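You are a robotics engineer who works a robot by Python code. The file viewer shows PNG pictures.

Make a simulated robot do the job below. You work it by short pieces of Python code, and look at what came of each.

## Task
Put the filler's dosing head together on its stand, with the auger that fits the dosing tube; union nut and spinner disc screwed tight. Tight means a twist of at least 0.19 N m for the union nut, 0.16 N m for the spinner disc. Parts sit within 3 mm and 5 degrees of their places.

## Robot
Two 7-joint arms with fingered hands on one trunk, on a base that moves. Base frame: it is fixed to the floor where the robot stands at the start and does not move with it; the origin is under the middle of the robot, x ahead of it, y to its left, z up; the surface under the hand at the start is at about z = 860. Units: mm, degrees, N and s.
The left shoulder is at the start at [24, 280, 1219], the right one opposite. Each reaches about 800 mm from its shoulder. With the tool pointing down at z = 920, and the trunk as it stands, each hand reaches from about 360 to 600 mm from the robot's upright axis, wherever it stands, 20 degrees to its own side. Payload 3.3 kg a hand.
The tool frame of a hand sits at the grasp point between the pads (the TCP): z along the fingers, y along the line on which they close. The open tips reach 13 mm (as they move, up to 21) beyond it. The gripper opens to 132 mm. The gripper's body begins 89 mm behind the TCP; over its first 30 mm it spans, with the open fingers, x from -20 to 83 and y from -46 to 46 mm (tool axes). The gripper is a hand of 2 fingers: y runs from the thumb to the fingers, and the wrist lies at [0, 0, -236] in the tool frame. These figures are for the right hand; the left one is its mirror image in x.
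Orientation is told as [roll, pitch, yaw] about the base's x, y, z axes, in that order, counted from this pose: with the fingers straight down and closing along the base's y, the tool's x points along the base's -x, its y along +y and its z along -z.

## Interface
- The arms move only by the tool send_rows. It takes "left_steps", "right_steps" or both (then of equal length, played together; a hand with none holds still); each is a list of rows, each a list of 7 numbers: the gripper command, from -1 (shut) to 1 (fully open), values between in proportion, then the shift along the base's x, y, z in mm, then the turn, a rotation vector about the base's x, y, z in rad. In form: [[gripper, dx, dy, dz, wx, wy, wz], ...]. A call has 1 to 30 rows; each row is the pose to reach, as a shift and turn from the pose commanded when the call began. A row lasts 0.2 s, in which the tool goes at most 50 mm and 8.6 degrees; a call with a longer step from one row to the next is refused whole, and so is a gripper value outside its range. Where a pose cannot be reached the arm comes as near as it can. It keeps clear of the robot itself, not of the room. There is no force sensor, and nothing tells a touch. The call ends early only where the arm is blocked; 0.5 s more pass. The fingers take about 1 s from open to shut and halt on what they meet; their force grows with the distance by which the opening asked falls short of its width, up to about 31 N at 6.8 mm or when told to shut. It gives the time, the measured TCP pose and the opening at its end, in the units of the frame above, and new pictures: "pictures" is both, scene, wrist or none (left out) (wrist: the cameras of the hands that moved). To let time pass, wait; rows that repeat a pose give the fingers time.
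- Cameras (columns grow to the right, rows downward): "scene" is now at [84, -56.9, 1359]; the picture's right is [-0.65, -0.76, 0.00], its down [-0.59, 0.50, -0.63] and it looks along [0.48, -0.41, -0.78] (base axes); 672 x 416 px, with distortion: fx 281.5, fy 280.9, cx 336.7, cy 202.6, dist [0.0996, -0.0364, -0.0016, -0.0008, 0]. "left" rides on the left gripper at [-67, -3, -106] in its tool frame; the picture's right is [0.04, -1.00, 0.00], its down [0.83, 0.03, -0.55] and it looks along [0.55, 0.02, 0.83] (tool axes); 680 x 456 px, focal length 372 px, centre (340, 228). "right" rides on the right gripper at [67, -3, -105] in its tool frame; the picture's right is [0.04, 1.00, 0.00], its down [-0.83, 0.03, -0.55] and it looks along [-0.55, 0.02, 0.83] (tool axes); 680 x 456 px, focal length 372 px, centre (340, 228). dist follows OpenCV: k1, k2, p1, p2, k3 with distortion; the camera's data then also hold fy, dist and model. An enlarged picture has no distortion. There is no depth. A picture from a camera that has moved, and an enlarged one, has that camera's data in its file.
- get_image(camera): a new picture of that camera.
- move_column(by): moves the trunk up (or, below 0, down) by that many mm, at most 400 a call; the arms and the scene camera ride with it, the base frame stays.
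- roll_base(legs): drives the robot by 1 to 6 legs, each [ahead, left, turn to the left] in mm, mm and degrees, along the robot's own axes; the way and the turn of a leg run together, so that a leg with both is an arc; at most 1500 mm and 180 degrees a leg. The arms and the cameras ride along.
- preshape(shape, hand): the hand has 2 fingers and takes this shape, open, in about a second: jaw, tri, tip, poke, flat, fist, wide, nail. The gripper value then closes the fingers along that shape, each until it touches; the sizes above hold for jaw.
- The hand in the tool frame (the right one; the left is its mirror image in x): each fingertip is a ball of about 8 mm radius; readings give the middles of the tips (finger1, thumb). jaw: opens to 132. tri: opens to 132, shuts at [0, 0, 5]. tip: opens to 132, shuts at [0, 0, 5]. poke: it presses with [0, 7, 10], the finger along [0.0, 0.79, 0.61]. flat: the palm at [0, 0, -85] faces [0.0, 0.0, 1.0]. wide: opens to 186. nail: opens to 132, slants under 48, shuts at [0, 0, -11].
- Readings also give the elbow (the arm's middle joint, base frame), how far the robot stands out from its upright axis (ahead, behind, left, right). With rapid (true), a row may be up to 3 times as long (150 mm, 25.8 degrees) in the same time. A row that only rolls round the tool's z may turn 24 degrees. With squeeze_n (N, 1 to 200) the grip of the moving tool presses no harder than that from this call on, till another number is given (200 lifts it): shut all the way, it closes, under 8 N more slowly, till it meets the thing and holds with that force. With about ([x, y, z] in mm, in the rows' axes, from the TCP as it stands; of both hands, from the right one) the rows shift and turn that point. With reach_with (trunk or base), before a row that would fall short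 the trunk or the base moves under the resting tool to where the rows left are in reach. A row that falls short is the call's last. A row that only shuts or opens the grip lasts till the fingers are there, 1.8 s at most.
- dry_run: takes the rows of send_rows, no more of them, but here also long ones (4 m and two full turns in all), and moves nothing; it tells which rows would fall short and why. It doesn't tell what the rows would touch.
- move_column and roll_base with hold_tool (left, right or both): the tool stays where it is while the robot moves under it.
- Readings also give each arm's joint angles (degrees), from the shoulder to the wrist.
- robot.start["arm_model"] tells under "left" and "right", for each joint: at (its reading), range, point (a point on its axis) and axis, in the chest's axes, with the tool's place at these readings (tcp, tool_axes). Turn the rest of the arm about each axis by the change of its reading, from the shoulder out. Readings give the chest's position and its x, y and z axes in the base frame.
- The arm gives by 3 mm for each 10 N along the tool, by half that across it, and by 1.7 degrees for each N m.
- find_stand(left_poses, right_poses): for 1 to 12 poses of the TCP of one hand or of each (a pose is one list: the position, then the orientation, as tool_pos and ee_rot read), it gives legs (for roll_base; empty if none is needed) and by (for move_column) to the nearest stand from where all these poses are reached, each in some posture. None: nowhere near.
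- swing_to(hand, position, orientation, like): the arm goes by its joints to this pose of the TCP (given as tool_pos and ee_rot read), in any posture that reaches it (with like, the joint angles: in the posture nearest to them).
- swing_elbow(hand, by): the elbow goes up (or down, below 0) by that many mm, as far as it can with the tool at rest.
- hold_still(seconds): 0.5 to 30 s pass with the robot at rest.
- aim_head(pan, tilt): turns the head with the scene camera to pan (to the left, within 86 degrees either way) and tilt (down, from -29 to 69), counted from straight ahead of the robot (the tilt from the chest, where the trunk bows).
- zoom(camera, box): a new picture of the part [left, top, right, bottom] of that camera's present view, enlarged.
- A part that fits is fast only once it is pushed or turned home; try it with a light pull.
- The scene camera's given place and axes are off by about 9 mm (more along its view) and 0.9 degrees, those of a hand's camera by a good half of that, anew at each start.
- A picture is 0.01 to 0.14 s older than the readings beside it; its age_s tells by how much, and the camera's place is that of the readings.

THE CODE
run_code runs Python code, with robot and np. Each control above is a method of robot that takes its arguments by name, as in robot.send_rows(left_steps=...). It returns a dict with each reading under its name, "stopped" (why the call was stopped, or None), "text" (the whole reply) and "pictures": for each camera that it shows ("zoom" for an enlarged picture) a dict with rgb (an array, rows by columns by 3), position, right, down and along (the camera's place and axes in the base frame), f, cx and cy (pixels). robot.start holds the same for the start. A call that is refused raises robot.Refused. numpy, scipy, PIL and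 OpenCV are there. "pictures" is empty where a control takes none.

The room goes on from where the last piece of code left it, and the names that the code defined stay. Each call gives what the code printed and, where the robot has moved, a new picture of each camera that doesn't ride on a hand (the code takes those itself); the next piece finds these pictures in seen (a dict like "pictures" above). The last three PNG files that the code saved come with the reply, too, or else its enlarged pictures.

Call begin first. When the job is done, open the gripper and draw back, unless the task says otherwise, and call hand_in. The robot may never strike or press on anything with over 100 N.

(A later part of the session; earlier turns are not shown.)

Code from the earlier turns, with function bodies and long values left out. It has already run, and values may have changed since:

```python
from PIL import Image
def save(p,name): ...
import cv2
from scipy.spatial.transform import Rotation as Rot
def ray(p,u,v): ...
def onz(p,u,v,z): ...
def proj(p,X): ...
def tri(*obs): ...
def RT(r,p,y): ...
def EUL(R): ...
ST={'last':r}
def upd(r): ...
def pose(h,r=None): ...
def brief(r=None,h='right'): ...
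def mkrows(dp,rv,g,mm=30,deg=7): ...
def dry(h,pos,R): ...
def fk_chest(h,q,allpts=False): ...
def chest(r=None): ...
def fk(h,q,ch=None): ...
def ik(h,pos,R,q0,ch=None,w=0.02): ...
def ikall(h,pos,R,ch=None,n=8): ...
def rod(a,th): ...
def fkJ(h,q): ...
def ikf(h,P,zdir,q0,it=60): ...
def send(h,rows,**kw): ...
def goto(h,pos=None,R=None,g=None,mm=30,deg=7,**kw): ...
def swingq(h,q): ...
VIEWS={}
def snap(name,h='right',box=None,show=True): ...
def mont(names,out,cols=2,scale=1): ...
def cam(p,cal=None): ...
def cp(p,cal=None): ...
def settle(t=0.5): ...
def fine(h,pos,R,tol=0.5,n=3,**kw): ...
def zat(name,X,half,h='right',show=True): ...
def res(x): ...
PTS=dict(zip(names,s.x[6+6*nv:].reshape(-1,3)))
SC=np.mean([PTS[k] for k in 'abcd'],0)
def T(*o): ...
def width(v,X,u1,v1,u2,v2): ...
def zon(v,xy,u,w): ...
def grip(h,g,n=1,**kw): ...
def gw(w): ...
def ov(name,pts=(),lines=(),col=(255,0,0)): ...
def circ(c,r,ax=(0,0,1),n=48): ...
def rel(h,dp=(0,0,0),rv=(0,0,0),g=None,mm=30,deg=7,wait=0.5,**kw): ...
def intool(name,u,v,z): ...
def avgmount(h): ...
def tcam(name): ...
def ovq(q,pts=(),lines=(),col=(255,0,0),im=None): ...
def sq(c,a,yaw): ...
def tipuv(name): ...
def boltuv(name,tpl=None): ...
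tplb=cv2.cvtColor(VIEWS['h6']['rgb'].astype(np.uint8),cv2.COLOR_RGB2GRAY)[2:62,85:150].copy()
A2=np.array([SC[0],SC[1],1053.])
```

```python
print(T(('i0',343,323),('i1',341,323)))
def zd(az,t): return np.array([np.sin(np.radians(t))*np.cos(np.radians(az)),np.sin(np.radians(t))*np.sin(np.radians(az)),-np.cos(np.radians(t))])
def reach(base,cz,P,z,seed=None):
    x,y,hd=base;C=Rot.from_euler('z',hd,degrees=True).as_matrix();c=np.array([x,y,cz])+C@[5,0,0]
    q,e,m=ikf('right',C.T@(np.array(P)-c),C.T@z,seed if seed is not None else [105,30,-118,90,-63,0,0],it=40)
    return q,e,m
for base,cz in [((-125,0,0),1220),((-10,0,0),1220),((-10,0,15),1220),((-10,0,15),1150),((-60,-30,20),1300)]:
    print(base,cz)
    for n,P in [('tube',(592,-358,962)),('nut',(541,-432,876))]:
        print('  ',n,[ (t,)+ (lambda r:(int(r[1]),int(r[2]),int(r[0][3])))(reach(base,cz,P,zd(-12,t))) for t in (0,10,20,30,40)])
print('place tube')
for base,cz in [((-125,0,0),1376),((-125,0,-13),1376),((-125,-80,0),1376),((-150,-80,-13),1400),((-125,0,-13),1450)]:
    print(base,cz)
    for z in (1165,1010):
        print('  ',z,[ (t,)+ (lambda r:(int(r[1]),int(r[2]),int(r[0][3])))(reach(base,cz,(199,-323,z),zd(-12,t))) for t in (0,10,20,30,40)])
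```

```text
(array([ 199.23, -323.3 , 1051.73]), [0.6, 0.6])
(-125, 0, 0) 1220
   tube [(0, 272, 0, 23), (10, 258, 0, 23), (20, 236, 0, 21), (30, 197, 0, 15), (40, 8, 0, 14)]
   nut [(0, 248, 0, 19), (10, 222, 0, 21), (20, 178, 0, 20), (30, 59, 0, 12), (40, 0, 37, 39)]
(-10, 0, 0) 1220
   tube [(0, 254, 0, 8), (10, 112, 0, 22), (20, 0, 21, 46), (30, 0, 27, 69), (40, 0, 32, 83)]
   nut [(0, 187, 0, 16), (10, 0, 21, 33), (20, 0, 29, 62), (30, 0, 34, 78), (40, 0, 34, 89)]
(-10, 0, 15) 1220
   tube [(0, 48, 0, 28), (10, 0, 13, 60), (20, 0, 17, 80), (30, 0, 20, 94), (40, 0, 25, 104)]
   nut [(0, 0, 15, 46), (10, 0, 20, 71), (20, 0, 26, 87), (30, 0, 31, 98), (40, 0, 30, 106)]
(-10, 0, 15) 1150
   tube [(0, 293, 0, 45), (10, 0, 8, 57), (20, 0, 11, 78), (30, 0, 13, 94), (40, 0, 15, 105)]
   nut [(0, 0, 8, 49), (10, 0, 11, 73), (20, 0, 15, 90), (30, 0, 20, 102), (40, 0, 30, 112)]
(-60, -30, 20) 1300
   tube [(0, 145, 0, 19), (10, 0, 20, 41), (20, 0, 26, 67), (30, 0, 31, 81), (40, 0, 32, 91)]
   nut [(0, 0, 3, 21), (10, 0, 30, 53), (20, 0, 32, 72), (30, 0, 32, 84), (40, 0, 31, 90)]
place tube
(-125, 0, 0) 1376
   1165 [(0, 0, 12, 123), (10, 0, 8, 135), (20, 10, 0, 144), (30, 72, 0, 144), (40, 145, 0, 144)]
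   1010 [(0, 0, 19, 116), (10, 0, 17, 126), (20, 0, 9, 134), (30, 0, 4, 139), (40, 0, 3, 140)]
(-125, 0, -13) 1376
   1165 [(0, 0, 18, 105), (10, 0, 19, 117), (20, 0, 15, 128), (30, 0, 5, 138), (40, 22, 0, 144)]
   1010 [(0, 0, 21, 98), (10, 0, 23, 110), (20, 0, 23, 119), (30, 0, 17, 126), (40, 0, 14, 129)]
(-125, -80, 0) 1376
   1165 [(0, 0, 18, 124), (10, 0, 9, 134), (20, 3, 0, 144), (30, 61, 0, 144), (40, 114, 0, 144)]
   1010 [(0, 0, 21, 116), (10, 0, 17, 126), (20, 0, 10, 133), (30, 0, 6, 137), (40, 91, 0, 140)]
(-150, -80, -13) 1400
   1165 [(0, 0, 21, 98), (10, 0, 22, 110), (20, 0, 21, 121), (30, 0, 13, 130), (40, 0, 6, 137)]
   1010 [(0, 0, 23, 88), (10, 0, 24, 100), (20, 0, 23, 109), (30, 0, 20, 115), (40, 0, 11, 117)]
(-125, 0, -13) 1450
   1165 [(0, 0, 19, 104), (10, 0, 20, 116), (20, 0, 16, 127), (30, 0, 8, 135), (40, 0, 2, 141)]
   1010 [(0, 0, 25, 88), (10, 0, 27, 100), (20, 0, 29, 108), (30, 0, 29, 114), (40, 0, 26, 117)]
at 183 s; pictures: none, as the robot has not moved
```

```python
def q7of(q,Rw,C):
    p,R,pts,ax=fkJ('right',q);rv=Rot.from_matrix(C.T@Rw@R.T).as_rotvec();return q[6]+np.degrees(rv@ax[6])
for base,cz in [((-125,0,0),1376),((-125,0,-13),1376),((-150,-80,-13),1400),((-125,-80,-13),1450),((-125,-100,0),1450),((-125,0,-25),1450),((-125,-40,-13),1470)]:
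    out={}
    for sgn in (1,-1):
        seed=None
        for k in range(0,7):
            psi=sgn*k*20
            q,e,m=reach(base,cz,(199,-323,915),zd(psi,33),seed);seed=q.copy();seed[6]=70-psi
            C=Rot.from_euler('z',base[2],degrees=True).as_matrix();q[6]=70-psi
            out[psi]='%d:%s/%d'%(psi,'x' if e>2 else int(m),q7of(q,RT(0,-33,psi),C))
    print(base,cz,' '.join(out[k] for k in sorted(out)))
for base,cz in [((-10,0,25),1220),((-10,0,20),1220),((-10,-40,20),1220)]:
    print(base,cz)
    for n,P in [('tube',(592,-358,962)),('tubehi',(592,-358,1060)),('nut',(541,-432,876))]:
        print('  ',n,[ (t,)+ (lambda r:(int(r[1]),int(r[2]),int(r[0][3])))(reach(base,cz,P,zd(-12,t))) for t in (0,5,10,33)])
```

```text
(-125, 0, 0) 1376 -120:x/50 -100:x/43 -80:1/40 -60:9/37 -40:21/39 -20:22/60 0:21/7 20:24/-10 40:31/-24 60:40/-39 80:48/-57 100:35/-77 120:26/-97
(-125, 0, -13) 1376 -120:x/160 -100:4/160 -80:7/156 -60:8/146 -40:10/123 -20:34/64 0:31/20 20:35/-4 40:42/-22 60:46/-40 80:40/-60 100:31/-82 120:12/-97
(-150, -80, -13) 1400 -120:x/223 -100:x/151 -80:1/138 -60:5/137 -40:7/118 -20:25/73 0:33/34 20:38/2 40:43/-17 60:46/-35 80:43/-54 100:34/-76 120:7/-80
(-125, -80, -13) 1450 -120:x/57 -100:13/63 -80:20/59 -60:24/56 -40:34/53 -20:44/41 0:31/17 20:38/-8 40:43/-24 60:45/-41 80:45/-59 100:37/-80 120:3/-76
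(-125, -100, 0) 1450 -120:8/61 -100:9/54 -80:11/48 -60:16/44 -40:24/41 -20:36/39 0:24/19 20:32/-9 40:38/-23 60:42/-36 80:44/-51 100:44/-69 120:35/-89
(-125, 0, -25) 1450 -120:x/47 -100:4/37 -80:18/58 -60:28/59 -40:37/50 -20:41/27 0:36/7 20:42/-14 40:45/-33 60:44/-54 80:14/-52 100:x/-46 120:x/-57
(-125, -40, -13) 1470 -120:x/54 -100:17/63 -80:26/61 -60:31/57 -40:41/50 -20:41/30 0:32/9 20:39/-12 40:43/-28 60:45/-45 80:43/-65 100:23/-77 120:x/-56
(-10, 0, 25) 1220
   tube [(0, 0, 5, 54), (5, 0, 6, 67), (10, 0, 7, 77), (33, 0, 13, 108)]
   tubehi [(0, 49, 0, 42), (5, 2, 0, 60), (10, 0, 0, 72), (33, 9, 0, 107)]
   nut [(0, 0, 11, 64), (5, 0, 13, 74), (10, 0, 15, 83), (33, 0, 27, 109)]
(-10, 0, 20) 1220
   tube [(0, 0, 7, 42), (5, 0, 9, 58), (10, 0, 11, 70), (33, 0, 18, 103)]
   tubehi [(0, 368, 0, 66), (5, 0, 1, 49), (10, 0, 3, 64), (33, 0, 6, 102)]
   nut [(0, 0, 13, 57), (5, 0, 16, 69), (10, 0, 18, 78), (33, 0, 30, 106)]
(-10, -40, 20) 1220
   tube [(0, 0, 8, 48), (5, 0, 10, 63), (10, 0, 12, 73), (33, 0, 17, 105)]
   tubehi [(0, 71, 0, 35), (5, 0, 3, 55), (10, 0, 5, 68), (33, 0, 8, 105)]
   nut [(0, 0, 14, 65), (5, 0, 16, 75), (10, 0, 18, 83), (33, 0, 30, 109)]
at 183 s; pictures: none, as the robot has not moved
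```

```python
for base,cz in [((-110,-40,30),1376),((-110,-40,40),1376),((-110,-40,30),1320),((-110,-40,40),1320),((-80,-60,30),1376),((-80,-60,30),1320)]:
    print(base,cz)
    for n,P in [('tube',(592,-358,962)),('tubehi',(592,-358,1060)),('nut',(541,-432,876))]:
        print('  ',n,[ (t,)+ (lambda r:(int(r[1]),int(r[2]),int(r[0][3])))(reach(base,cz,P,zd(-12,t))) for t in (0,5,10,15,33)])
S=seen['scene']
print(onz(S,232,213,860),[onz(S,163,68,z) for z in (1100,1150,1200)])
print(tri((S,163,68),(robot.start['pictures']['scene'],100,100)))
print(onz(cp('a1'),598,203,862),onz(cp('a1'),680,230,862),onz(cp('a1'),660,140,862))
print(ST['last']['text'])
```

```text
(-110, -40, 30) 1376
   tube [(0, 146, 0, 16), (5, 79, 0, 10), (10, 0, 12, 22), (15, 0, 30, 40), (33, 0, 32, 73)]
   tubehi [(0, 196, 0, 13), (5, 53, 0, 19), (10, 0, 18, 33), (15, 0, 20, 51), (33, 0, 31, 83)]
   nut [(0, 74, 0, 24), (5, 39, 0, 10), (10, 0, 23, 25), (15, 0, 31, 42), (33, 0, 31, 68)]
(-110, -40, 40) 1376
   tube [(0, 5, 0, 15), (5, 0, 22, 30), (10, 0, 29, 48), (15, 0, 30, 60), (33, 0, 29, 84)]
   tubehi [(0, 36, 0, 20), (5, 0, 12, 38), (10, 0, 13, 55), (15, 0, 15, 66), (33, 0, 28, 93)]
   nut [(0, 0, 9, 14), (5, 0, 26, 33), (10, 0, 29, 48), (15, 0, 29, 57), (33, 0, 27, 75)]
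(-110, -40, 30) 1320
   tube [(0, 161, 0, 7), (5, 46, 0, 16), (10, 0, 20, 30), (15, 0, 26, 48), (33, 0, 32, 80)]
   tubehi [(0, 279, 0, 9), (5, 116, 0, 23), (10, 0, 11, 33), (15, 0, 13, 52), (33, 0, 21, 85)]
   nut [(0, 40, 0, 9), (5, 0, 17, 24), (10, 0, 29, 43), (15, 0, 31, 56), (33, 0, 30, 80)]
(-110, -40, 40) 1320
   tube [(0, 4, 0, 20), (5, 0, 19, 36), (10, 0, 21, 53), (15, 0, 24, 65), (33, 0, 28, 90)]
   tubehi [(0, 221, 0, 27), (5, 0, 4, 35), (10, 0, 4, 53), (15, 0, 5, 65), (33, 0, 12, 94)]
   nut [(0, 0, 21, 29), (5, 0, 28, 47), (10, 0, 28, 59), (15, 0, 27, 68), (33, 0, 24, 87)]
(-80, -60, 30) 1376
   tube [(0, 33, 0, 16), (5, 0, 20, 29), (10, 0, 29, 47), (15, 0, 31, 59), (33, 0, 31, 83)]
   tubehi [(0, 11, 0, 24), (5, 0, 14, 42), (10, 0, 16, 57), (15, 0, 18, 68), (33, 0, 27, 94)]
   nut [(0, 0, 9, 19), (5, 0, 28, 36), (10, 0, 31, 50), (15, 0, 31, 60), (33, 0, 30, 78)]
(-80, -60, 30) 1320
   tube [(0, 3, 0, 23), (5, 0, 19, 39), (10, 0, 22, 55), (15, 0, 24, 66), (33, 0, 31, 90)]
   tubehi [(0, 81, 0, 27), (5, 0, 8, 42), (10, 0, 10, 58), (15, 0, 11, 69), (33, 0, 17, 96)]
   nut [(0, 0, 23, 33), (5, 0, 29, 51), (10, 0, 30, 62), (15, 0, 31, 71), (33, 0, 29, 90)]
[541.63 -91.51 860.  ] [array([ 942.63, -123.29, 1100.  ]), array([ 821.95, -114.24, 1150.  ]), array([ 701.27, -105.19, 1200.  ])]
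(array([-300.49,  -48.24, 1576.81]), [39.2, 39.2])
[ 638.24 -114.79  862.  ] [708.38   5.35 862.  ] [553.04 -83.94 862.  ]
time_s: 183.2
left_tool_pos: [220.6, 230.1, 1232.0]
left_ee_rot: [0.1, 0.1, 0.2]
left_gripper_width: 131.9
left_shape: jaw
left_fingertips: [[0.2, 73.8, 4.7], [-0.4, -75.0, 5.0]]
left_joint angles: [144.7, 25.7, -127.0, 114.2, -61.9, 39.9, -97.5]
left_elbow: [66.3, 386.8, 1574.2]
right_tool_pos: [199.3, -320.5, 1089.8]
right_ee_rot: [0.0, 0.0, 70.3]
right_gripper_width: 45.8
right_shape: jaw
right_fingertips: [[0.3, 29.5, 5.3], [-0.3, -30.2, 3.8]]
right_joint angles: [119.9, 48.4, -123.2, 124.3, -70.8, 10.3, 1.9]
right_elbow: [88.8, -481.9, 1455.3]
trunk travel left (down, up): [-649.0, 112.0]
robot x, y, heading: [-124.8, 1.5, 0.1]
stands out: [437.0, 296.0, 455.0, 555.0]
chest position: [-119.9, -1.3, 1365.7]
chest axes: [[1.0, 0.0015, -0.0054], [-0.0015, 1.0, 0.0006], [0.0054, -0.0006, 1.0]]
head pan, tilt: [-35.1, 50.0]
at 183 s; pictures: none, as the robot has not moved
```

```python
goto('right',(199,-322,1170),RT(0,0,30),deg=8);goto('right',(220,-330,1170),RT(0,0,-30),deg=8);brief()
S=robot.aim_head(pan=-50,tilt=65)['pictures']['scene'];save(S,'a.png');VIEWS['S1']=dict(S,hand='scene')
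snap('l',h='left')
```

```text
right t 186.9 pos [219.3, -326.2, 1169.3] rot [-0.2, 0.1, -29.9] w 45.8 q [131.6, 46.2, -122.2, 117.4, -77.1, 24.2, 96.0] stopped None
at 188 s; pictures: scene, a.png, l.png
```

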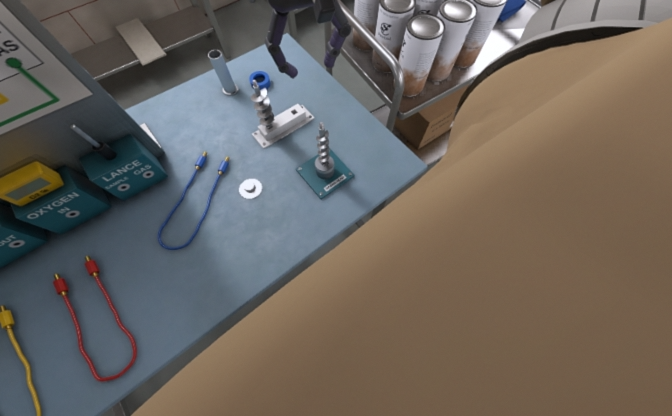

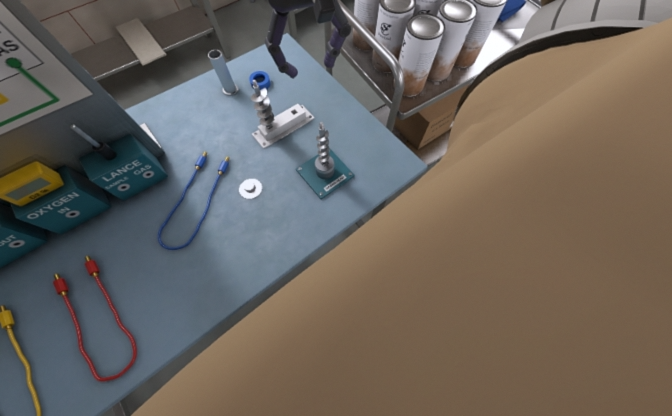

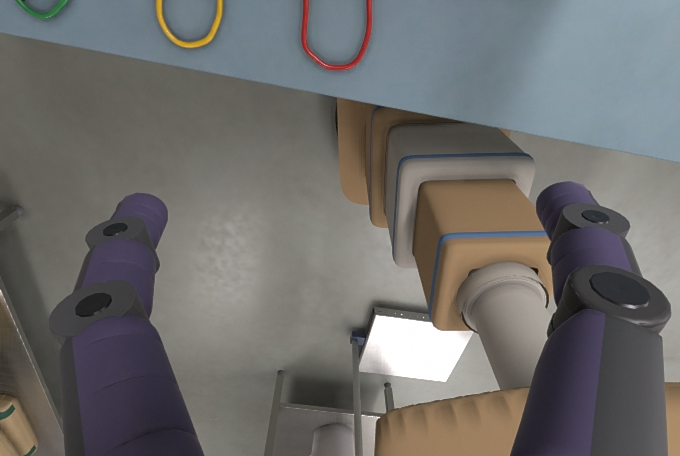

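```python
q=cp('l')
for uv in [(374,308),(430,312),(360,372),(446,381),(358,336)]:
    print(uv,[onz(q,*uv,z).round(0) for z in (0,100,300)])
q=cp('c4')
for uv in [(236,338),(350,355),(227,405),(330,417)]:
    print(uv,[onz(q,*uv,z).round(0) for z in (0,100,300)])
print(T(('l',374,308),('c4',236,338)),T(('l',360,372),('c4',227,405)),T(('l',446,381),('c4',330,417)))
q=cp('l')
for uv in [(340,200),(337,100)]: print('base',[onz(q,*uv,z).round(0) for z in (0,150,300)])
snap('lz','left',box=[240,260,520,450])
```

```text
(374, 308) [array([-1095.,   111.,     0.]), array([-992.,  120.,  100.]), array([-785.,  137.,  300.])]
(430, 312) [array([-1134.,  -174.,     0.]), array([-1028.,  -144.,   100.]), array([-815.,  -84.,  300.])]
(360, 372) [array([-1616.,   187.,     0.]), array([-1474.,   190.,   100.]), array([-1189.,   196.,   300.])]
(446, 381) [array([-1721.,  -324.,     0.]), array([-1571.,  -283.,   100.]), array([-1271.,  -201.,   300.])]
(358, 336) [array([-1303.,   195.,     0.]), array([-1184.,   197.,   100.]), array([-946.,  202.,  300.])]
(236, 338) [array([-1080.,    98.,     0.]), array([-958.,   61.,  100.]), array([-714.,  -13.,  300.])]
(350, 355) [array([-1182.,  -414.,     0.]), array([-1050.,  -404.,   100.]), array([-787., -385.,  300.])]
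(227, 405) [array([-1611.,   207.,     0.]), array([-1440.,   160.,   100.]), array([-1099.,    66.,   300.])]
(330, 417) [array([-1709.,  -333.,     0.]), array([-1530.,  -331.,   100.]), array([-1171.,  -326.,   300.])]
(array([-1123.26,   109.75,   -31.35]), [3.0, 3.0]) (array([-1553.33,   189.24,    38.78]), [4.6, 4.6]) (array([-1757.85,  -334.23,   -25.91]), [1.1, 1.1])
base [array([-465.,  259.,    0.]), array([-381.,  255.,  150.]), array([-297.,  252.,  300.])]
base [array([-63., 254.,   0.]), array([-24., 251., 150.]), array([ 16., 248., 300.])]
at 188 s; pictures: lz.png
```

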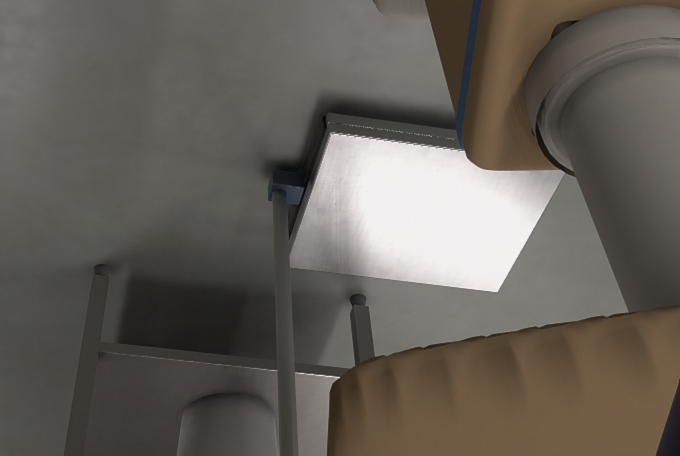

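```python
S=robot.aim_head(pan=-35,tilt=50)['pictures']['scene'];VIEWS['S2']=dict(S,hand='scene')
print([onz(S,395,352,z).round(0) for z in (0,100,200)],onz(S,479,281,860))
snap('sz','scene',box=[330,260,500,380])
```

```text
[array([  75., -470.,    0.]), array([  67., -443.,  100.]), array([  60., -415.,  200.])] [  10.17 -500.12  860.  ]
at 189 s; pictures: scene, sz.png
```

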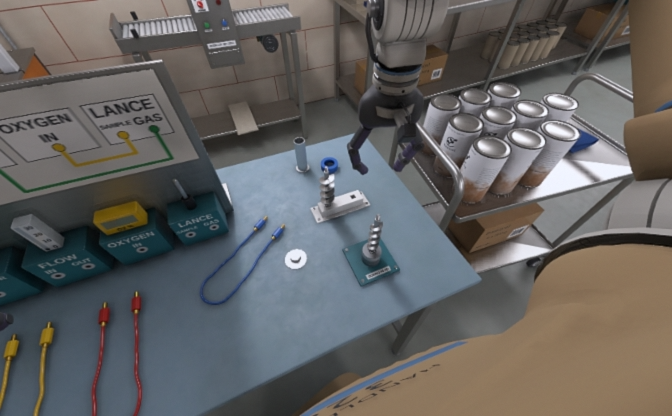

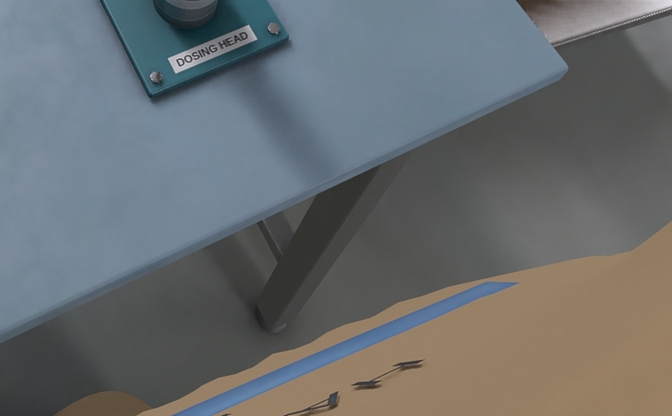

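```python
r=upd(robot.roll_base(legs=[[0,0,38],[-8,-55,0]]));print(r['text'])
r=upd(robot.aim_head(pan=-65,tilt=45))
print(dry('right',(575,-354,1060),RT(0,-8,-12)))
```

```text
time_s: 192.6
left_tool_pos: [31.1, 346.6, 1231.2]
left_ee_rot: [0.1, 0.1, 38.5]
left_gripper_width: 131.9
left_shape: jaw
left_fingertips: [[0.2, 73.8, 4.7], [-0.4, -75.0, 5.0]]
left_joint angles: [144.4, 25.7, -127.0, 114.4, -61.7, 39.5, -97.4]
left_elbow: [-186.7, 373.7, 1578.6]
right_tool_pos: [376.0, -92.9, 1169.5]
right_ee_rot: [-0.2, 0.3, 8.6]
right_gripper_width: 45.8
right_shape: jaw
right_fingertips: [[0.3, 29.5, 5.3], [-0.3, -30.2, 3.8]]
right_joint angles: [131.7, 46.2, -122.2, 117.4, -77.1, 24.3, 95.9]
right_elbow: [352.8, -297.4, 1500.1]
trunk travel left (down, up): [-649.0, 112.0]
robot x, y, heading: [-95.3, -47.9, 38.6]
stands out: [437.0, 294.0, 454.0, 547.0]
chest position: [-90.8, -46.3, 1367.1]
chest axes: [[0.7818, 0.6235, -0.0052], [-0.6235, 0.7819, 0.0011], [0.0048, 0.0024, 1.0]]
head pan, tilt: [-35.1, 49.9]
every row is in reach
right fingertips at the last pose, as now bent (base frame): [[581.0, -325.0, 1055.0], [569.0, -385.0, 1056.0]]
at 194 s; pictures: scene
```

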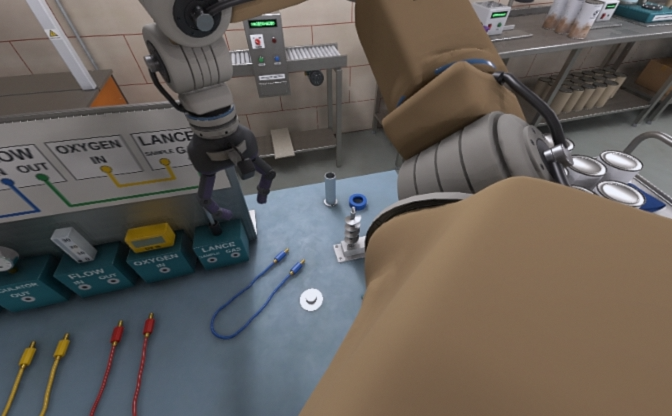

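```python
goto('right',(540,-345,1140),RT(0,-8,-12),g=gw(62),mm=25)
goto('right',(575,-354,1040),RT(0,-8,-12),mm=20);settle(1);brief()
snap('j0',show=False);zat('j1',(592,-358,935),85,show=False)
TT0=np.array([592.1,-358.3,976])
mont([VIEWS['j0']['rgb'],ov('j1',[TT0],[circ(TT0,16.5),circ(TT0-[0,0,113],21.6)])],'m1.png')
```

```text
!! time_s: 196.1
left_tool_pos: [32.7, 346.7, 1232.9]
left_ee_rot: [0.1, 0.1, 38.6]
left_gripper_width: 131.9
left_shape: jaw
left_fingertips: [[0.2, 73.8, 4.7], [-0.4, -75.0, 5.0]]
left_joint angles: [144.4, 25.8, -127.1, 114.3, -61.7, 39.5, -97.6]
left_elbow: [-186.2, 374.2, 1577.0]
right_tool_pos: [476.3, -249.5, 1152.5]
right_ee_rot: [-0.3, -4.7, -4.2]
right_gripper_width: 62.1
right_shape: jaw
right_fingertips: [[-0.6, 38.4, 4.3], [0.5, -40.4, 3.4]]
right_joint angles: [148.3, 68.3, -144.7, 104.8, -85.2, 13.4, 70.5]
right_elbow: [323.8, -407.1, 1461.1]
right hand out of reach, approached as far as the arm can: row 9 (row 9: joint 3, 5 at its end (1 is at the shoulder); short by 23.0 mm and 2.0 degrees)
right joints allow a turn about the tool's z of: [100.0, -240.0]
trunk travel left (down, up): [-649.0, 112.0]
robot x, y, heading: [-95.4, -47.7, 38.6]
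stands out: [437.0, 294.0, 455.0, 618.0]
chest position: [-91.0, -45.7, 1367.1]
chest axes: [[0.7818, 0.6235, -0.005], [-0.6235, 0.7818, 0.0011], [0.0046, 0.0023, 1.0]]
head pan, tilt: [-65.1, 45.0]
right t 199.7 pos [577.3, -350.5, 1039.7] rot [0.1, -8.3, -11.9] w 61.9 q [114.1, 74.3, -131.5, 69.0, -68.8, 6.5, 45.5] stopped None
at 200 s; pictures: scene, m1.png
```

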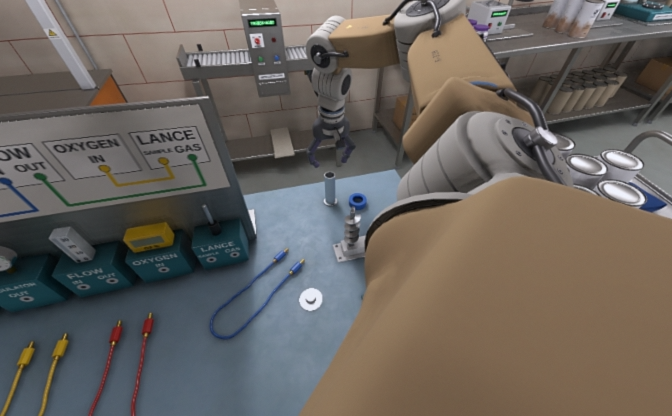

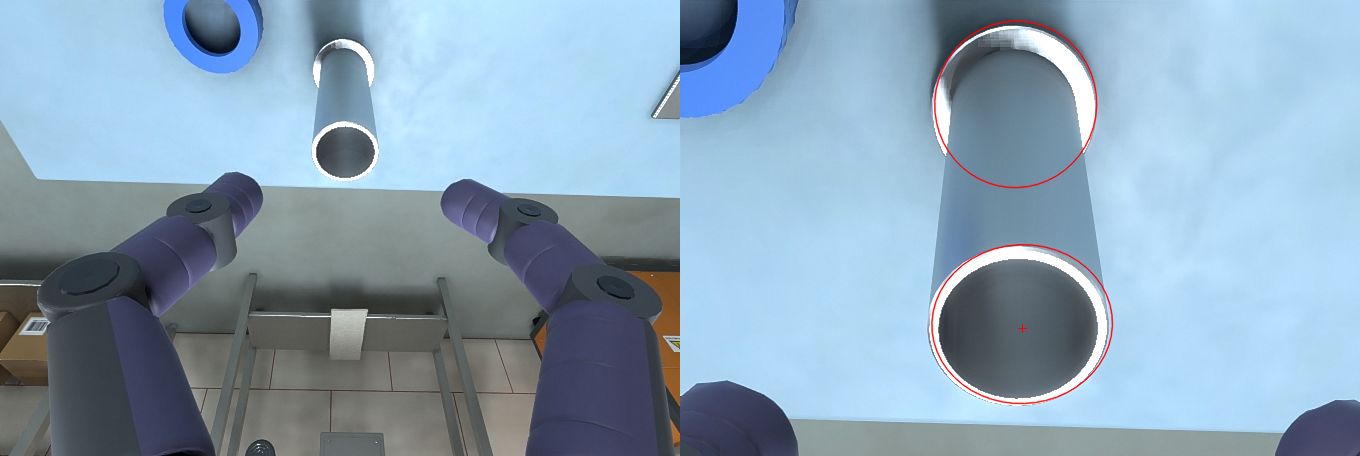

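```python
TTc=onz(cp('j1'),338,329,976);print(TTc)
Rg=RT(0,-8,-12)
tgt=np.r_[TTc[:2],961]-Rg@np.array([0,-1.2,5])
goto('right',tgt+[0,0,35],Rg,mm=15);settle();goto('right',tgt,Rg,mm=10);settle(1);brief()
snap('j2',box=[230,110,460,264],show=False)
q=tcam('j2');up=Rg.T@np.array([0,0,1.]);c=np.array([0,-1.2,5])
im=ovq(q,[c],[circ(c+15*up,16.5,ax=up),circ(c-98*up,21.6,ax=up)])
snap('j3',box=[200,40,500,300],show=False)
mont([ovq(tcam('j3'),[c],[circ(c+15*up,16.5,ax=up),circ(c-98*up,21.6,ax=up)]),im],'m1.png')
```

```text
[ 592.1  -358.97  976.  ]
right t 203.5 pos [591.8, -356.5, 965.2] rot [0.3, -8.1, -12.0] w 61.9 q [89.0, 68.1, -122.3, 55.4, -55.0, 12.3, 44.2] stopped None
at 204 s; pictures: scene, m1.png
```

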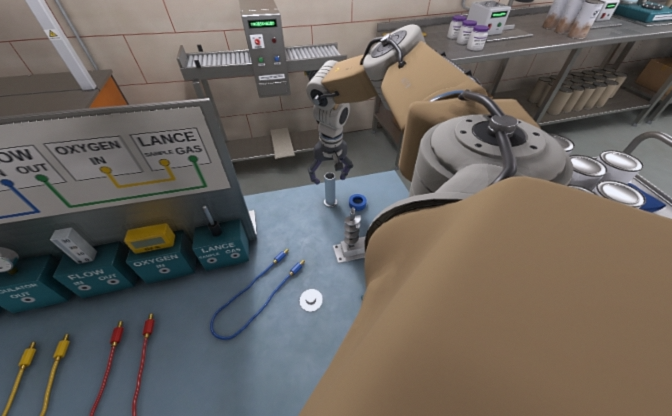

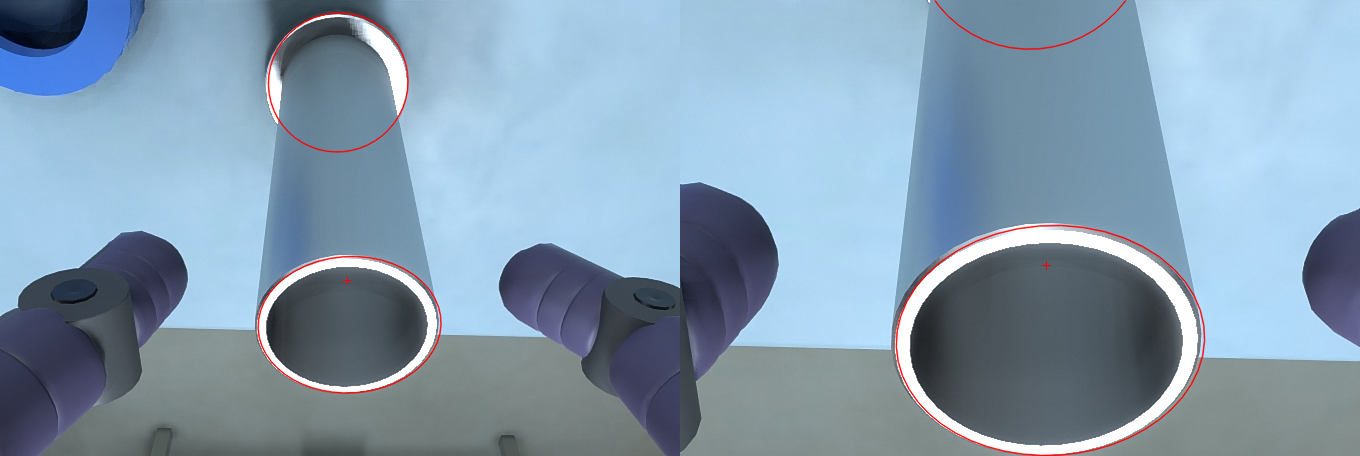

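```python
grip('right',gw(42));grip('right',-1,squeeze_n=5);settle();brief();print(ST['last']['right_fingertips'])
grip('right',-1,n=3,squeeze_n=22);settle();brief();print(ST['last']['right_fingertips'])
snap('j4',box=[200,40,500,300],show=False)
rel('right',(0,0,30),mm=6);brief()
snap('j5',box=[200,40,500,300],show=False)
mont([ovq(tcam(n),[c],[circ(c+15*up,16.5,ax=up),circ(c-98*up,21.6,ax=up)]) for n in ['j4','j5']],'m1.png')
zat('j6',(592,-359,950),40,h='scene')
```

```text
right t 206.5 pos [591.8, -356.5, 965.0] rot [0.3, -8.1, -12.0] w 29.8 q [89.0, 68.1, -122.3, 55.4, -55.0, 12.3, 44.3] stopped None
[[0.0, 24.3, 4.3], [-0.5, -22.1, 4.7]]
right t 208.0 pos [591.6, -356.6, 964.6] rot [0.3, -8.1, -12.0] w 28.3 q [88.9, 68.1, -122.2, 55.4, -54.8, 12.3, 44.3] stopped None
[[-0.7, 21.4, 5.3], [-0.3, -21.1, 3.4]]
right t 210.1 pos [593.0, -357.2, 996.5] rot [0.3, -8.1, -12.0] w 28.3 q [95.2, 70.1, -121.5, 57.6, -61.3, 10.1, 42.0] stopped None
at 210 s; pictures: scene, m1.png, j6.png
```

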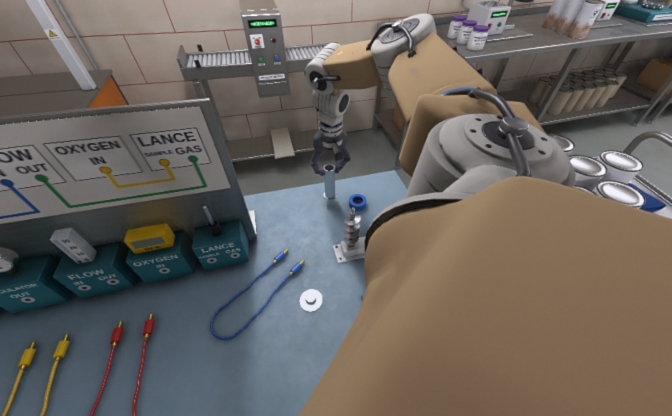

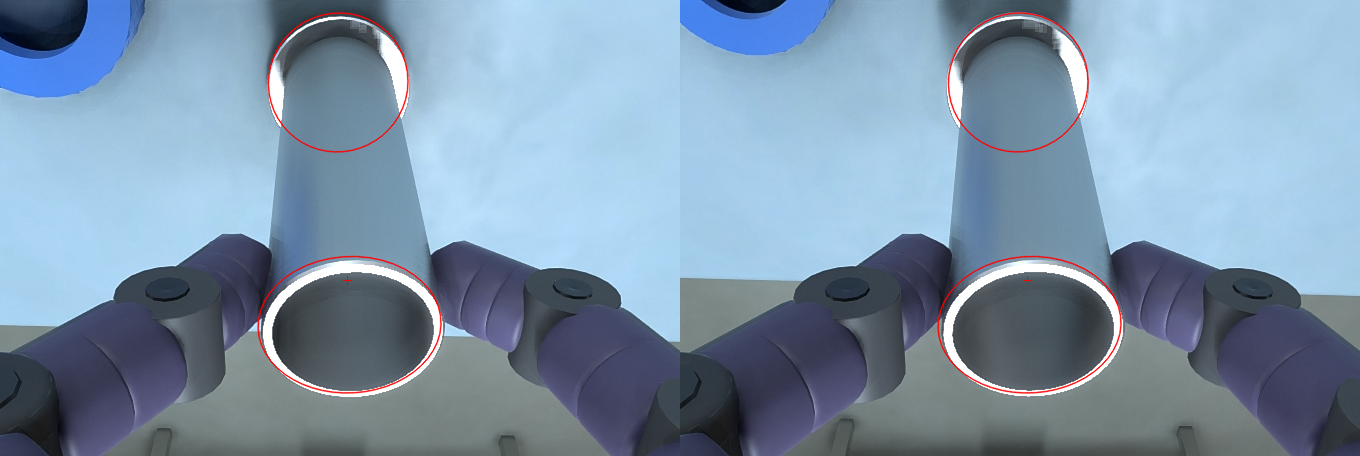

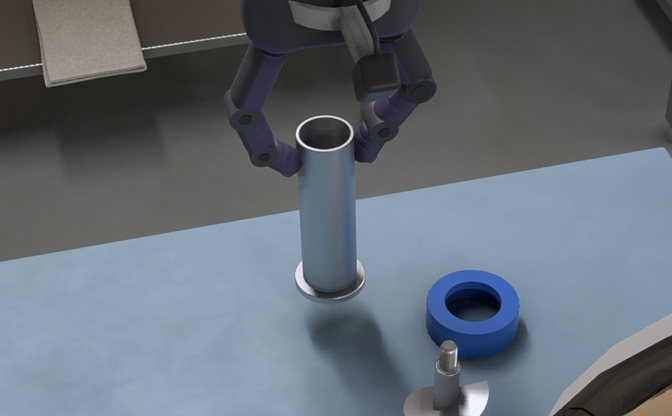

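```python
r=upd(robot.move_column(by=90));brief();print(r['chest position'])
rel('right',(0,0,50),mm=15);brief()
print(dry('right',(450,-200,1190),RT(0,-8,10)))
```

```text
right t 211.8 pos [592.4, -357.5, 1085.4] rot [0.2, -8.0, -12.0] w 28.3 q [71.4, 70.6, -79.2, 50.5, -73.6, -4.3, 29.5] stopped None
[-90.6, -48.6, 1457.4]
right t 213.4 pos [594.3, -357.2, 1135.0] rot [0.3, -8.1, -12.0] w 28.0 q [80.0, 72.1, -77.5, 51.4, -83.0, -8.1, 28.7] stopped None
every row is in reach
right fingertips at the last pose, as now bent (base frame): [[445.0, -178.0, 1185.0], [452.0, -221.0, 1187.0]]
at 213 s; pictures: scene
```

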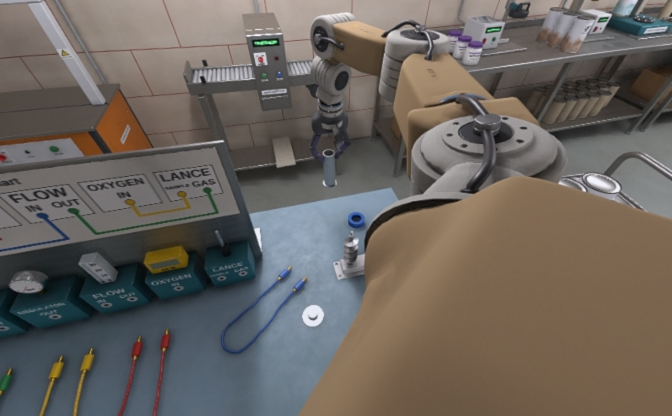

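```python
goto('right',(450,-200,1190),RT(0,-8,10),mm=15);brief()
print(dry('right',(300,60,1200),RT(0,-8,39)))
goto('right',(300,60,1200),RT(0,-8,39),mm=15);brief()
print(ST['last']['robot x, y, heading'])
```

```text
right t 216.8 pos [446.3, -198.8, 1189.7] rot [-0.3, -7.8, 10.2] w 27.9 q [122.4, 71.4, -121.5, 118.0, -82.8, 0.7, 73.0] stopped None
every row is in reach
right fingertips at the last pose, as now bent (base frame): [[288.0, 76.0, 1196.0], [315.0, 43.0, 1197.0]]
right t 221.8 pos [300.2, 60.4, 1201.0] rot [0.1, -8.2, 38.8] w 27.9 q [115.5, 19.0, -112.7, 114.1, -67.9, 7.9, 93.1] stopped None
[-95.4, -47.7, 38.6]
at 222 s; pictures: scene
```

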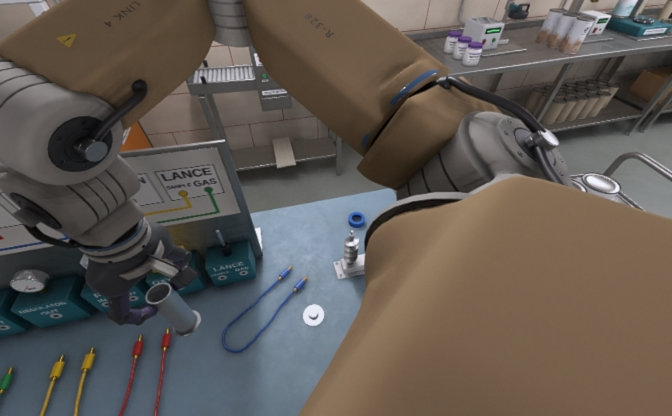

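```python
r=upd(robot.roll_base(legs=[[-29,20,0],[0,0,-51.6]]));print(r['text'])
r=upd(robot.aim_head(pan=-25,tilt=50))
snap('j5',box=[200,40,500,300],show=False)
mont([ovq(tcam(n),[c],[circ(c+15*up,16.5,ax=up),circ(c-98*up,21.6,ax=up)]) for n in ['j5']],'m1.png',cols=1)
```

```text
time_s: 224.9
left_tool_pos: [256.4, 97.3, 1322.4]
left_ee_rot: [0.0, 0.2, -12.5]
left_gripper_width: 131.9
left_shape: jaw
left_fingertips: [[0.2, 73.8, 4.7], [-0.4, -75.0, 5.0]]
left_joint angles: [130.2, 31.0, -105.1, 111.9, -83.6, 33.8, -101.8]
left_elbow: [178.8, 296.0, 1623.1]
right_tool_pos: [202.4, -292.1, 1201.5]
right_ee_rot: [0.2, -8.3, -12.4]
right_gripper_width: 27.9
right_shape: jaw
right_fingertips: [[-0.7, 21.4, 5.3], [-0.3, -21.1, 3.4]]
right_joint angles: [115.5, 19.1, -112.7, 114.1, -67.9, 7.9, 93.1]
right_elbow: [65.7, -454.7, 1567.7]
trunk travel left (down, up): [-738.0, 23.0]
robot x, y, heading: [-128.0, -49.7, -12.5]
stands out: [437.0, 307.0, 471.0, 414.0]
chest position: [-124.6, -52.5, 1456.6]
chest axes: [[0.9758, -0.2188, -0.0038], [0.2188, 0.9758, 0.0002], [0.0037, -0.001, 1.0]]
head pan, tilt: [-65.1, 45.0]
at 226 s; pictures: scene, m1.png
```

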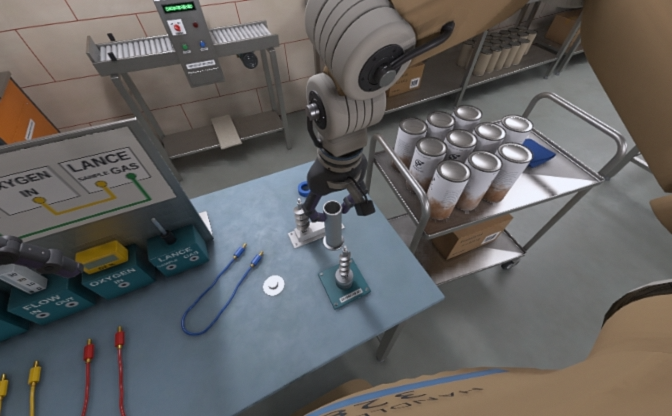

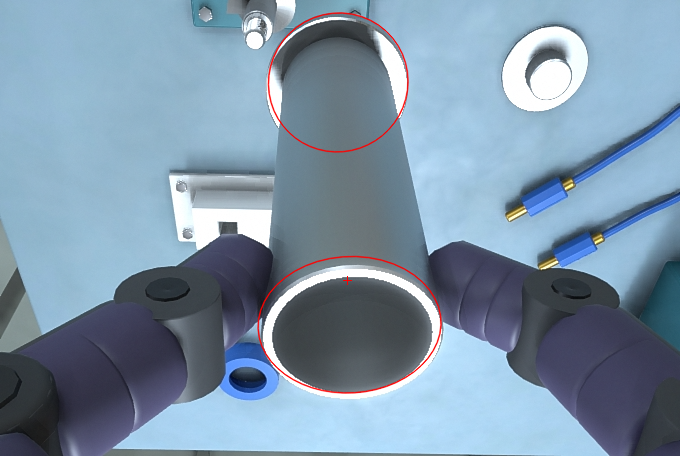

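```python
print(dry('left',(225,-110,1050),RT(0,45,85)))
goto('left',(250,0,1200),RT(0,20,45),deg=8);brief(h='left')
goto('left',(225,-110,1050),RT(0,45,85),deg=8);settle(1);brief(h='left')
snap('l1','left')
```

```text
every row is in reach
left fingertips at the last pose, as now bent (base frame): [[150.0, -107.0, 1046.0], [299.0, -121.0, 1046.0]]
left t 228.4 pos [249.8, -3.5, 1198.3] rot [0.4, 19.9, 45.2] w 131.9 q [107.4, 25.3, -109.3, 99.0, -61.7, 28.3, -44.4] stopped None
left t 231.2 pos [224.5, -105.9, 1051.2] rot [-0.2, 45.0, 84.9] w 131.9 q [66.8, 31.6, -103.0, 99.6, -25.0, -5.7, -28.4] stopped None
at 231 s; pictures: scene, l1.png
```

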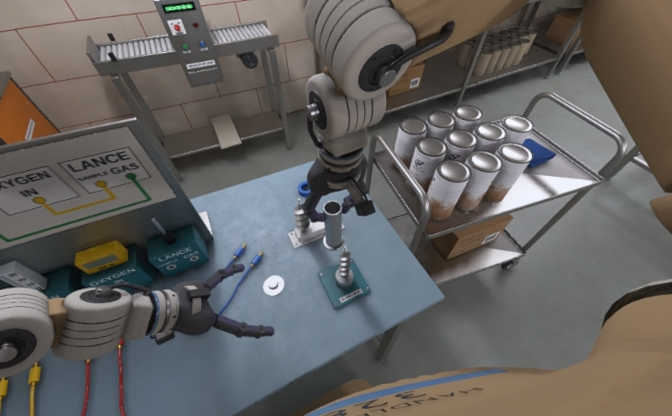

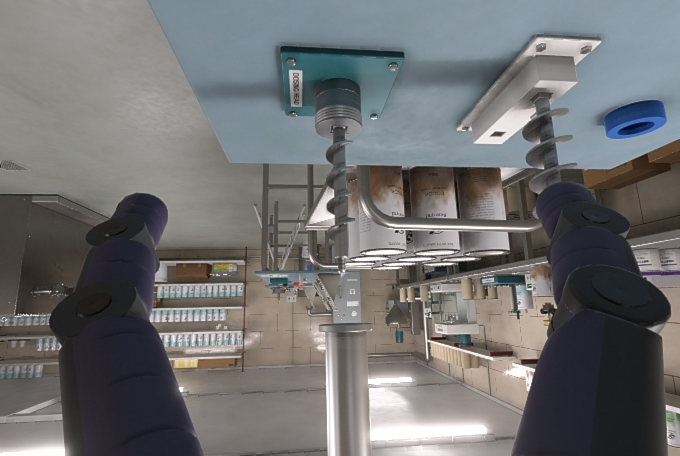

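```python
Rg=RT(0,-8,-12)
cb=np.array([-0.5,-0.9,5])-101*up
tgt=np.array([199.1,-323.2,1060])-Rg@cb
goto('right',tgt+[0,0,20],Rg,mm=10);settle();goto('right',tgt,Rg,mm=6);settle(1);brief()
def flip(n): return np.ascontiguousarray(VIEWS[n]['rgb'][::-1,::-1])
snap('k0',box=[240,10,440,144],show=False)
zat('k1',(199,-323,1045),70,h='left',show=False)
mont([VIEWS['k0']['rgb'],flip('k1')],'m1.png')
zat('k2',(199,-323,1040),45,h='scene')
```

```text
right t 235.7 pos [202.2, -324.0, 1163.7] rot [-0.3, -7.7, -11.8] w 28.4 q [110.5, 23.4, -116.4, 113.4, -66.1, 2.3, 87.1] stopped None
at 236 s; pictures: scene, m1.png, k2.png
```

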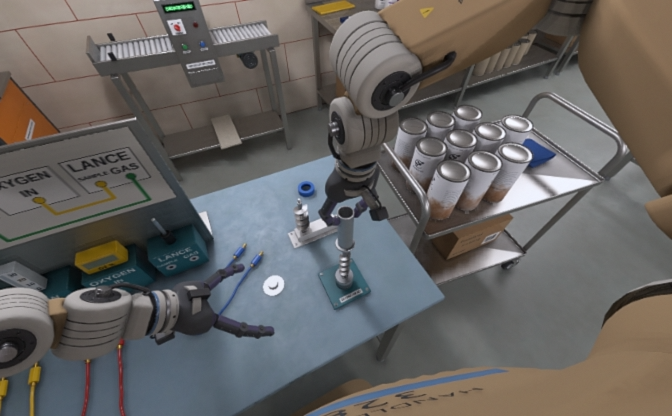

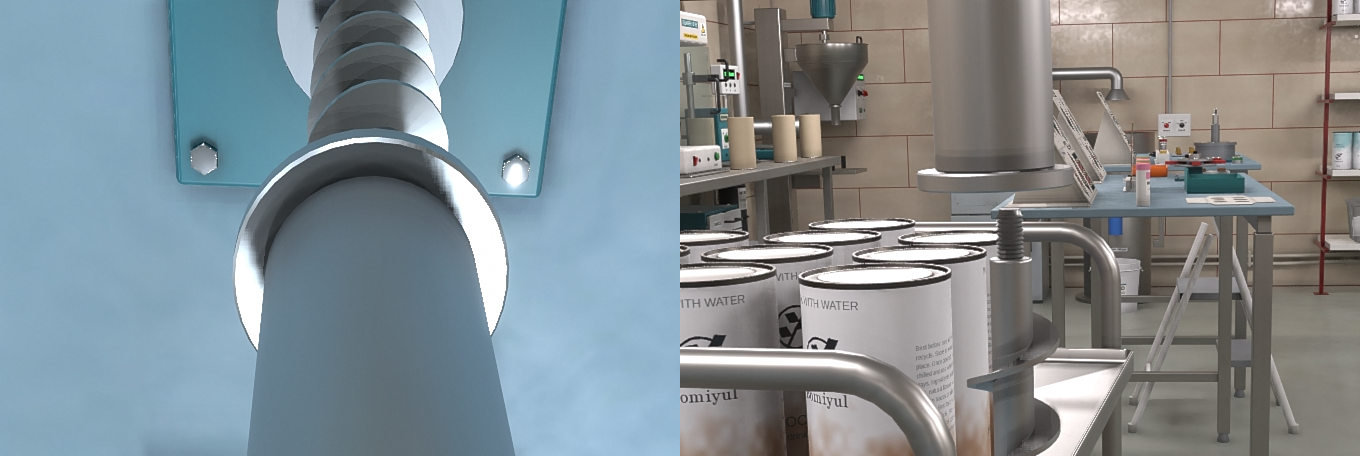

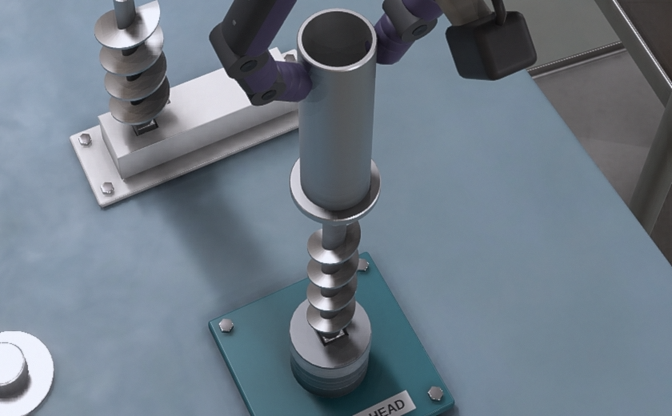

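```python
def rectv(name,c,w,z0,z1,s=5,q=None,grid=True):
    """warp a view onto the vertical plane through c that faces the camera; returns image and the plane's right axis"""
    q=q or cp(name);d=np.array(c[:2])-q['position'][:2];d/=np.linalg.norm(d);e=np.array([d[1],-d[0],0])
    uu,zz=np.meshgrid(np.arange(-w*s,w*s+1)/s,z1-np.arange(0,(z1-z0)*s+1)/s)
    X=np.array([c[0],c[1],0])+uu[...,None]*e+zz[...,None]*np.array([0,0,1.])
    uv=proj(q,X).astype(np.float32);im=cv2.remap(np.ascontiguousarray(q['rgb']).astype(np.uint8),uv[...,0],uv[...,1],cv2.INTER_CUBIC)
    if grid:
        for z in range(int(np.ceil(z0/10)*10),int(z1)+1,10):
            y=int((z1-z)*s);cv2.line(im,(0,y),(10,y),(255,0,0),1);cv2.putText(im,str(z),(12,y+4),0,0.35,(255,0,0),1)
        for y in range(0,im.shape[0],12): cv2.line(im,(w*s,y),(w*s,y+3),(255,0,0),1)
    return im,e
zat('k3',(199,-323,1040),165,h='left',show=False)
im,e=rectv('k3',SC,45,890,1190,s=3);print(e)
im2,e=rectv('k1',SC,45,990,1110,s=7)
H=max(im.shape[0],im2.shape[0]);pad=lambda a:np.pad(a,((0,H-a.shape[0]),(0,0),(0,0)))
Image.fromarray(np.hstack([pad(im),pad(im2)])).save('m1.png')
q=cp('k0')
f1,f2=onz(q,233,272,1062),onz(q,508,268,1062);print(f1,f2,(f1+f2)/2)
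s1,s2=onz(q,277,20,910),onz(q,463,20,910);print(s1,s2,(s1+s2)/2)
print(onz(q,204,160,869.5),onz(q,516,172,869.5),PTS['D'],PTS['C'])
print(onz(q,371,128,1059.5))
```

```text
[-0.99  0.12  0.  ]
[ 196.93 -347.09 1062.  ] [ 203.55 -303.92 1062.  ] [ 200.24 -325.51 1062.  ]
[ 194.   -345.46  910.  ] [ 201.64 -300.15  910.  ] [ 197.82 -322.8   910.  ]
[ 234.57 -377.3   869.5 ] [ 253.24 -286.85  869.5 ] [ 233.94 -378.17  869.48] [ 253.29 -287.62  869.29]
[ 180.11 -322.29 1059.5 ]
at 236 s; pictures: m1.png
```

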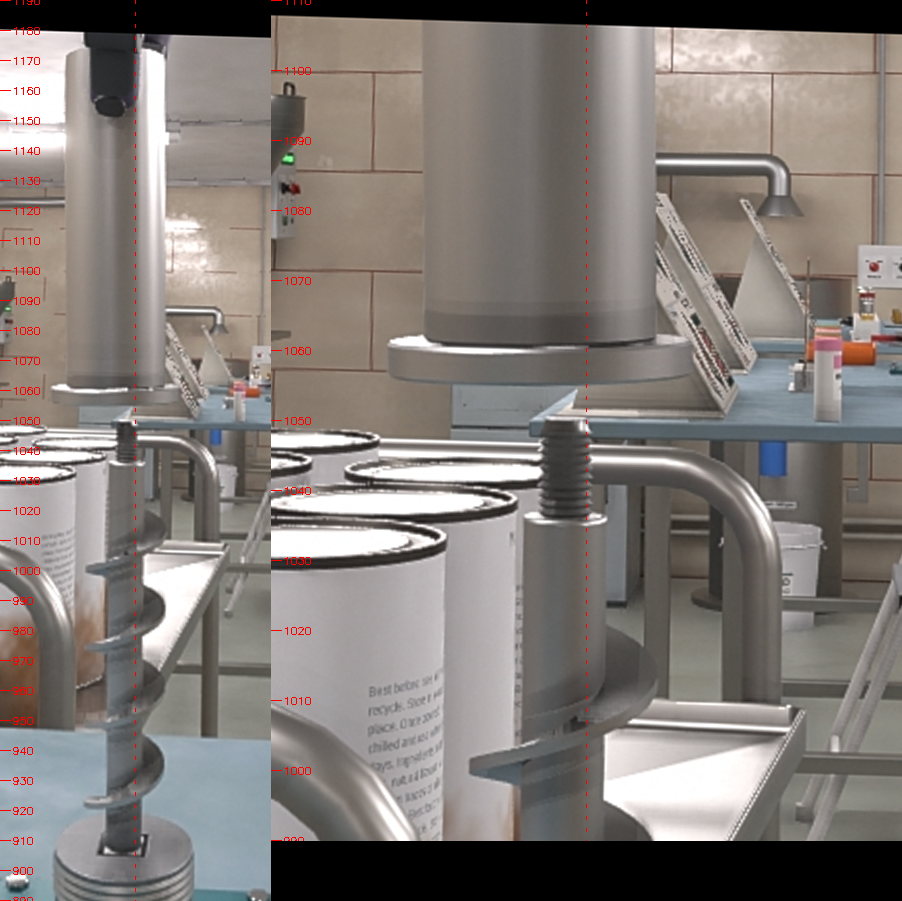

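```python
rel('right',(-3.1,2.6,0),mm=3)
rel('right',(0,0,-31),mm=5,wait=1);brief()
def look_tube(zb):
    snap('k0',box=[240,10,440,144],show=False)
    zat('k1',(199,-323,zb-10),60,h='left',show=False)
    im2,e=rectv('k1',SC,45,int(zb-45),int(zb+20),s=7)
    Image.fromarray(np.hstack([VIEWS['k0']['rgb'],im2[:456]])).save('m1.png')
look_tube(1026)
```

```text
right t 239.6 pos [197.8, -320.1, 1134.7] rot [-0.2, -7.8, -11.8] w 28.4 q [106.0, 22.2, -117.7, 112.3, -64.5, -2.3, 87.0] stopped None
at 240 s; pictures: scene, m1.png
```

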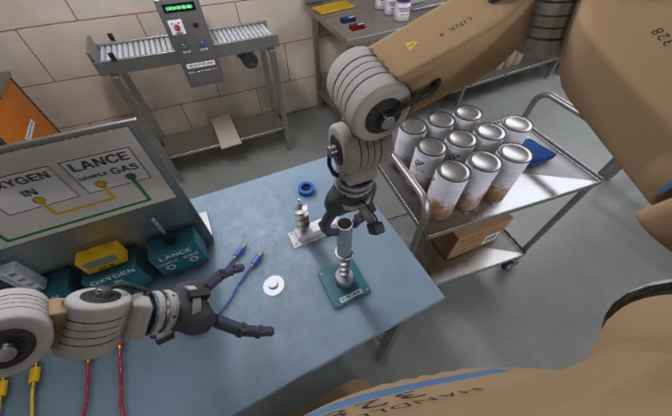

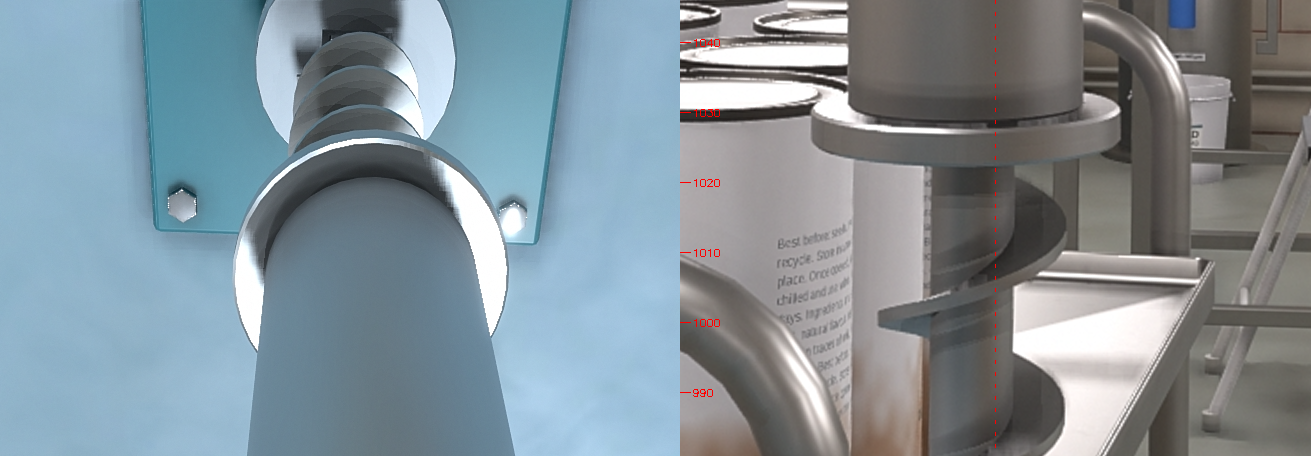

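```python
q=cp('k0');ey=np.array([0.208,0.978,0])
f=(onz(q,234,272,1031)+onz(q,508,268,1031))/2;s_=(onz(q,256,55,910)+onz(q,457,55,910))/2;print(f,s_,(s_-f)@ey)
lat=(s_-f)@ey-0.2
d=np.linalg.solve(np.array([e[:2],ey[:2]]),[0.8,lat]);print(d)
rel('right',(d[0],d[1],-3),mm=2)
rel('right',(0,0,-12),mm=1.5);brief()
look_tube(1011)
```

```text
[ 198.46 -320.81 1031.  ] [ 195.84 -321.95  910.  ] -1.6622515338370885
[-1.01 -1.69]
right t 243.3 pos [197.2, -322.6, 1118.2] rot [-0.2, -7.8, -11.8] w 28.4 q [104.1, 22.0, -119.6, 111.4, -62.6, -4.4, 86.1] stopped None
at 243 s; pictures: scene, m1.png
```

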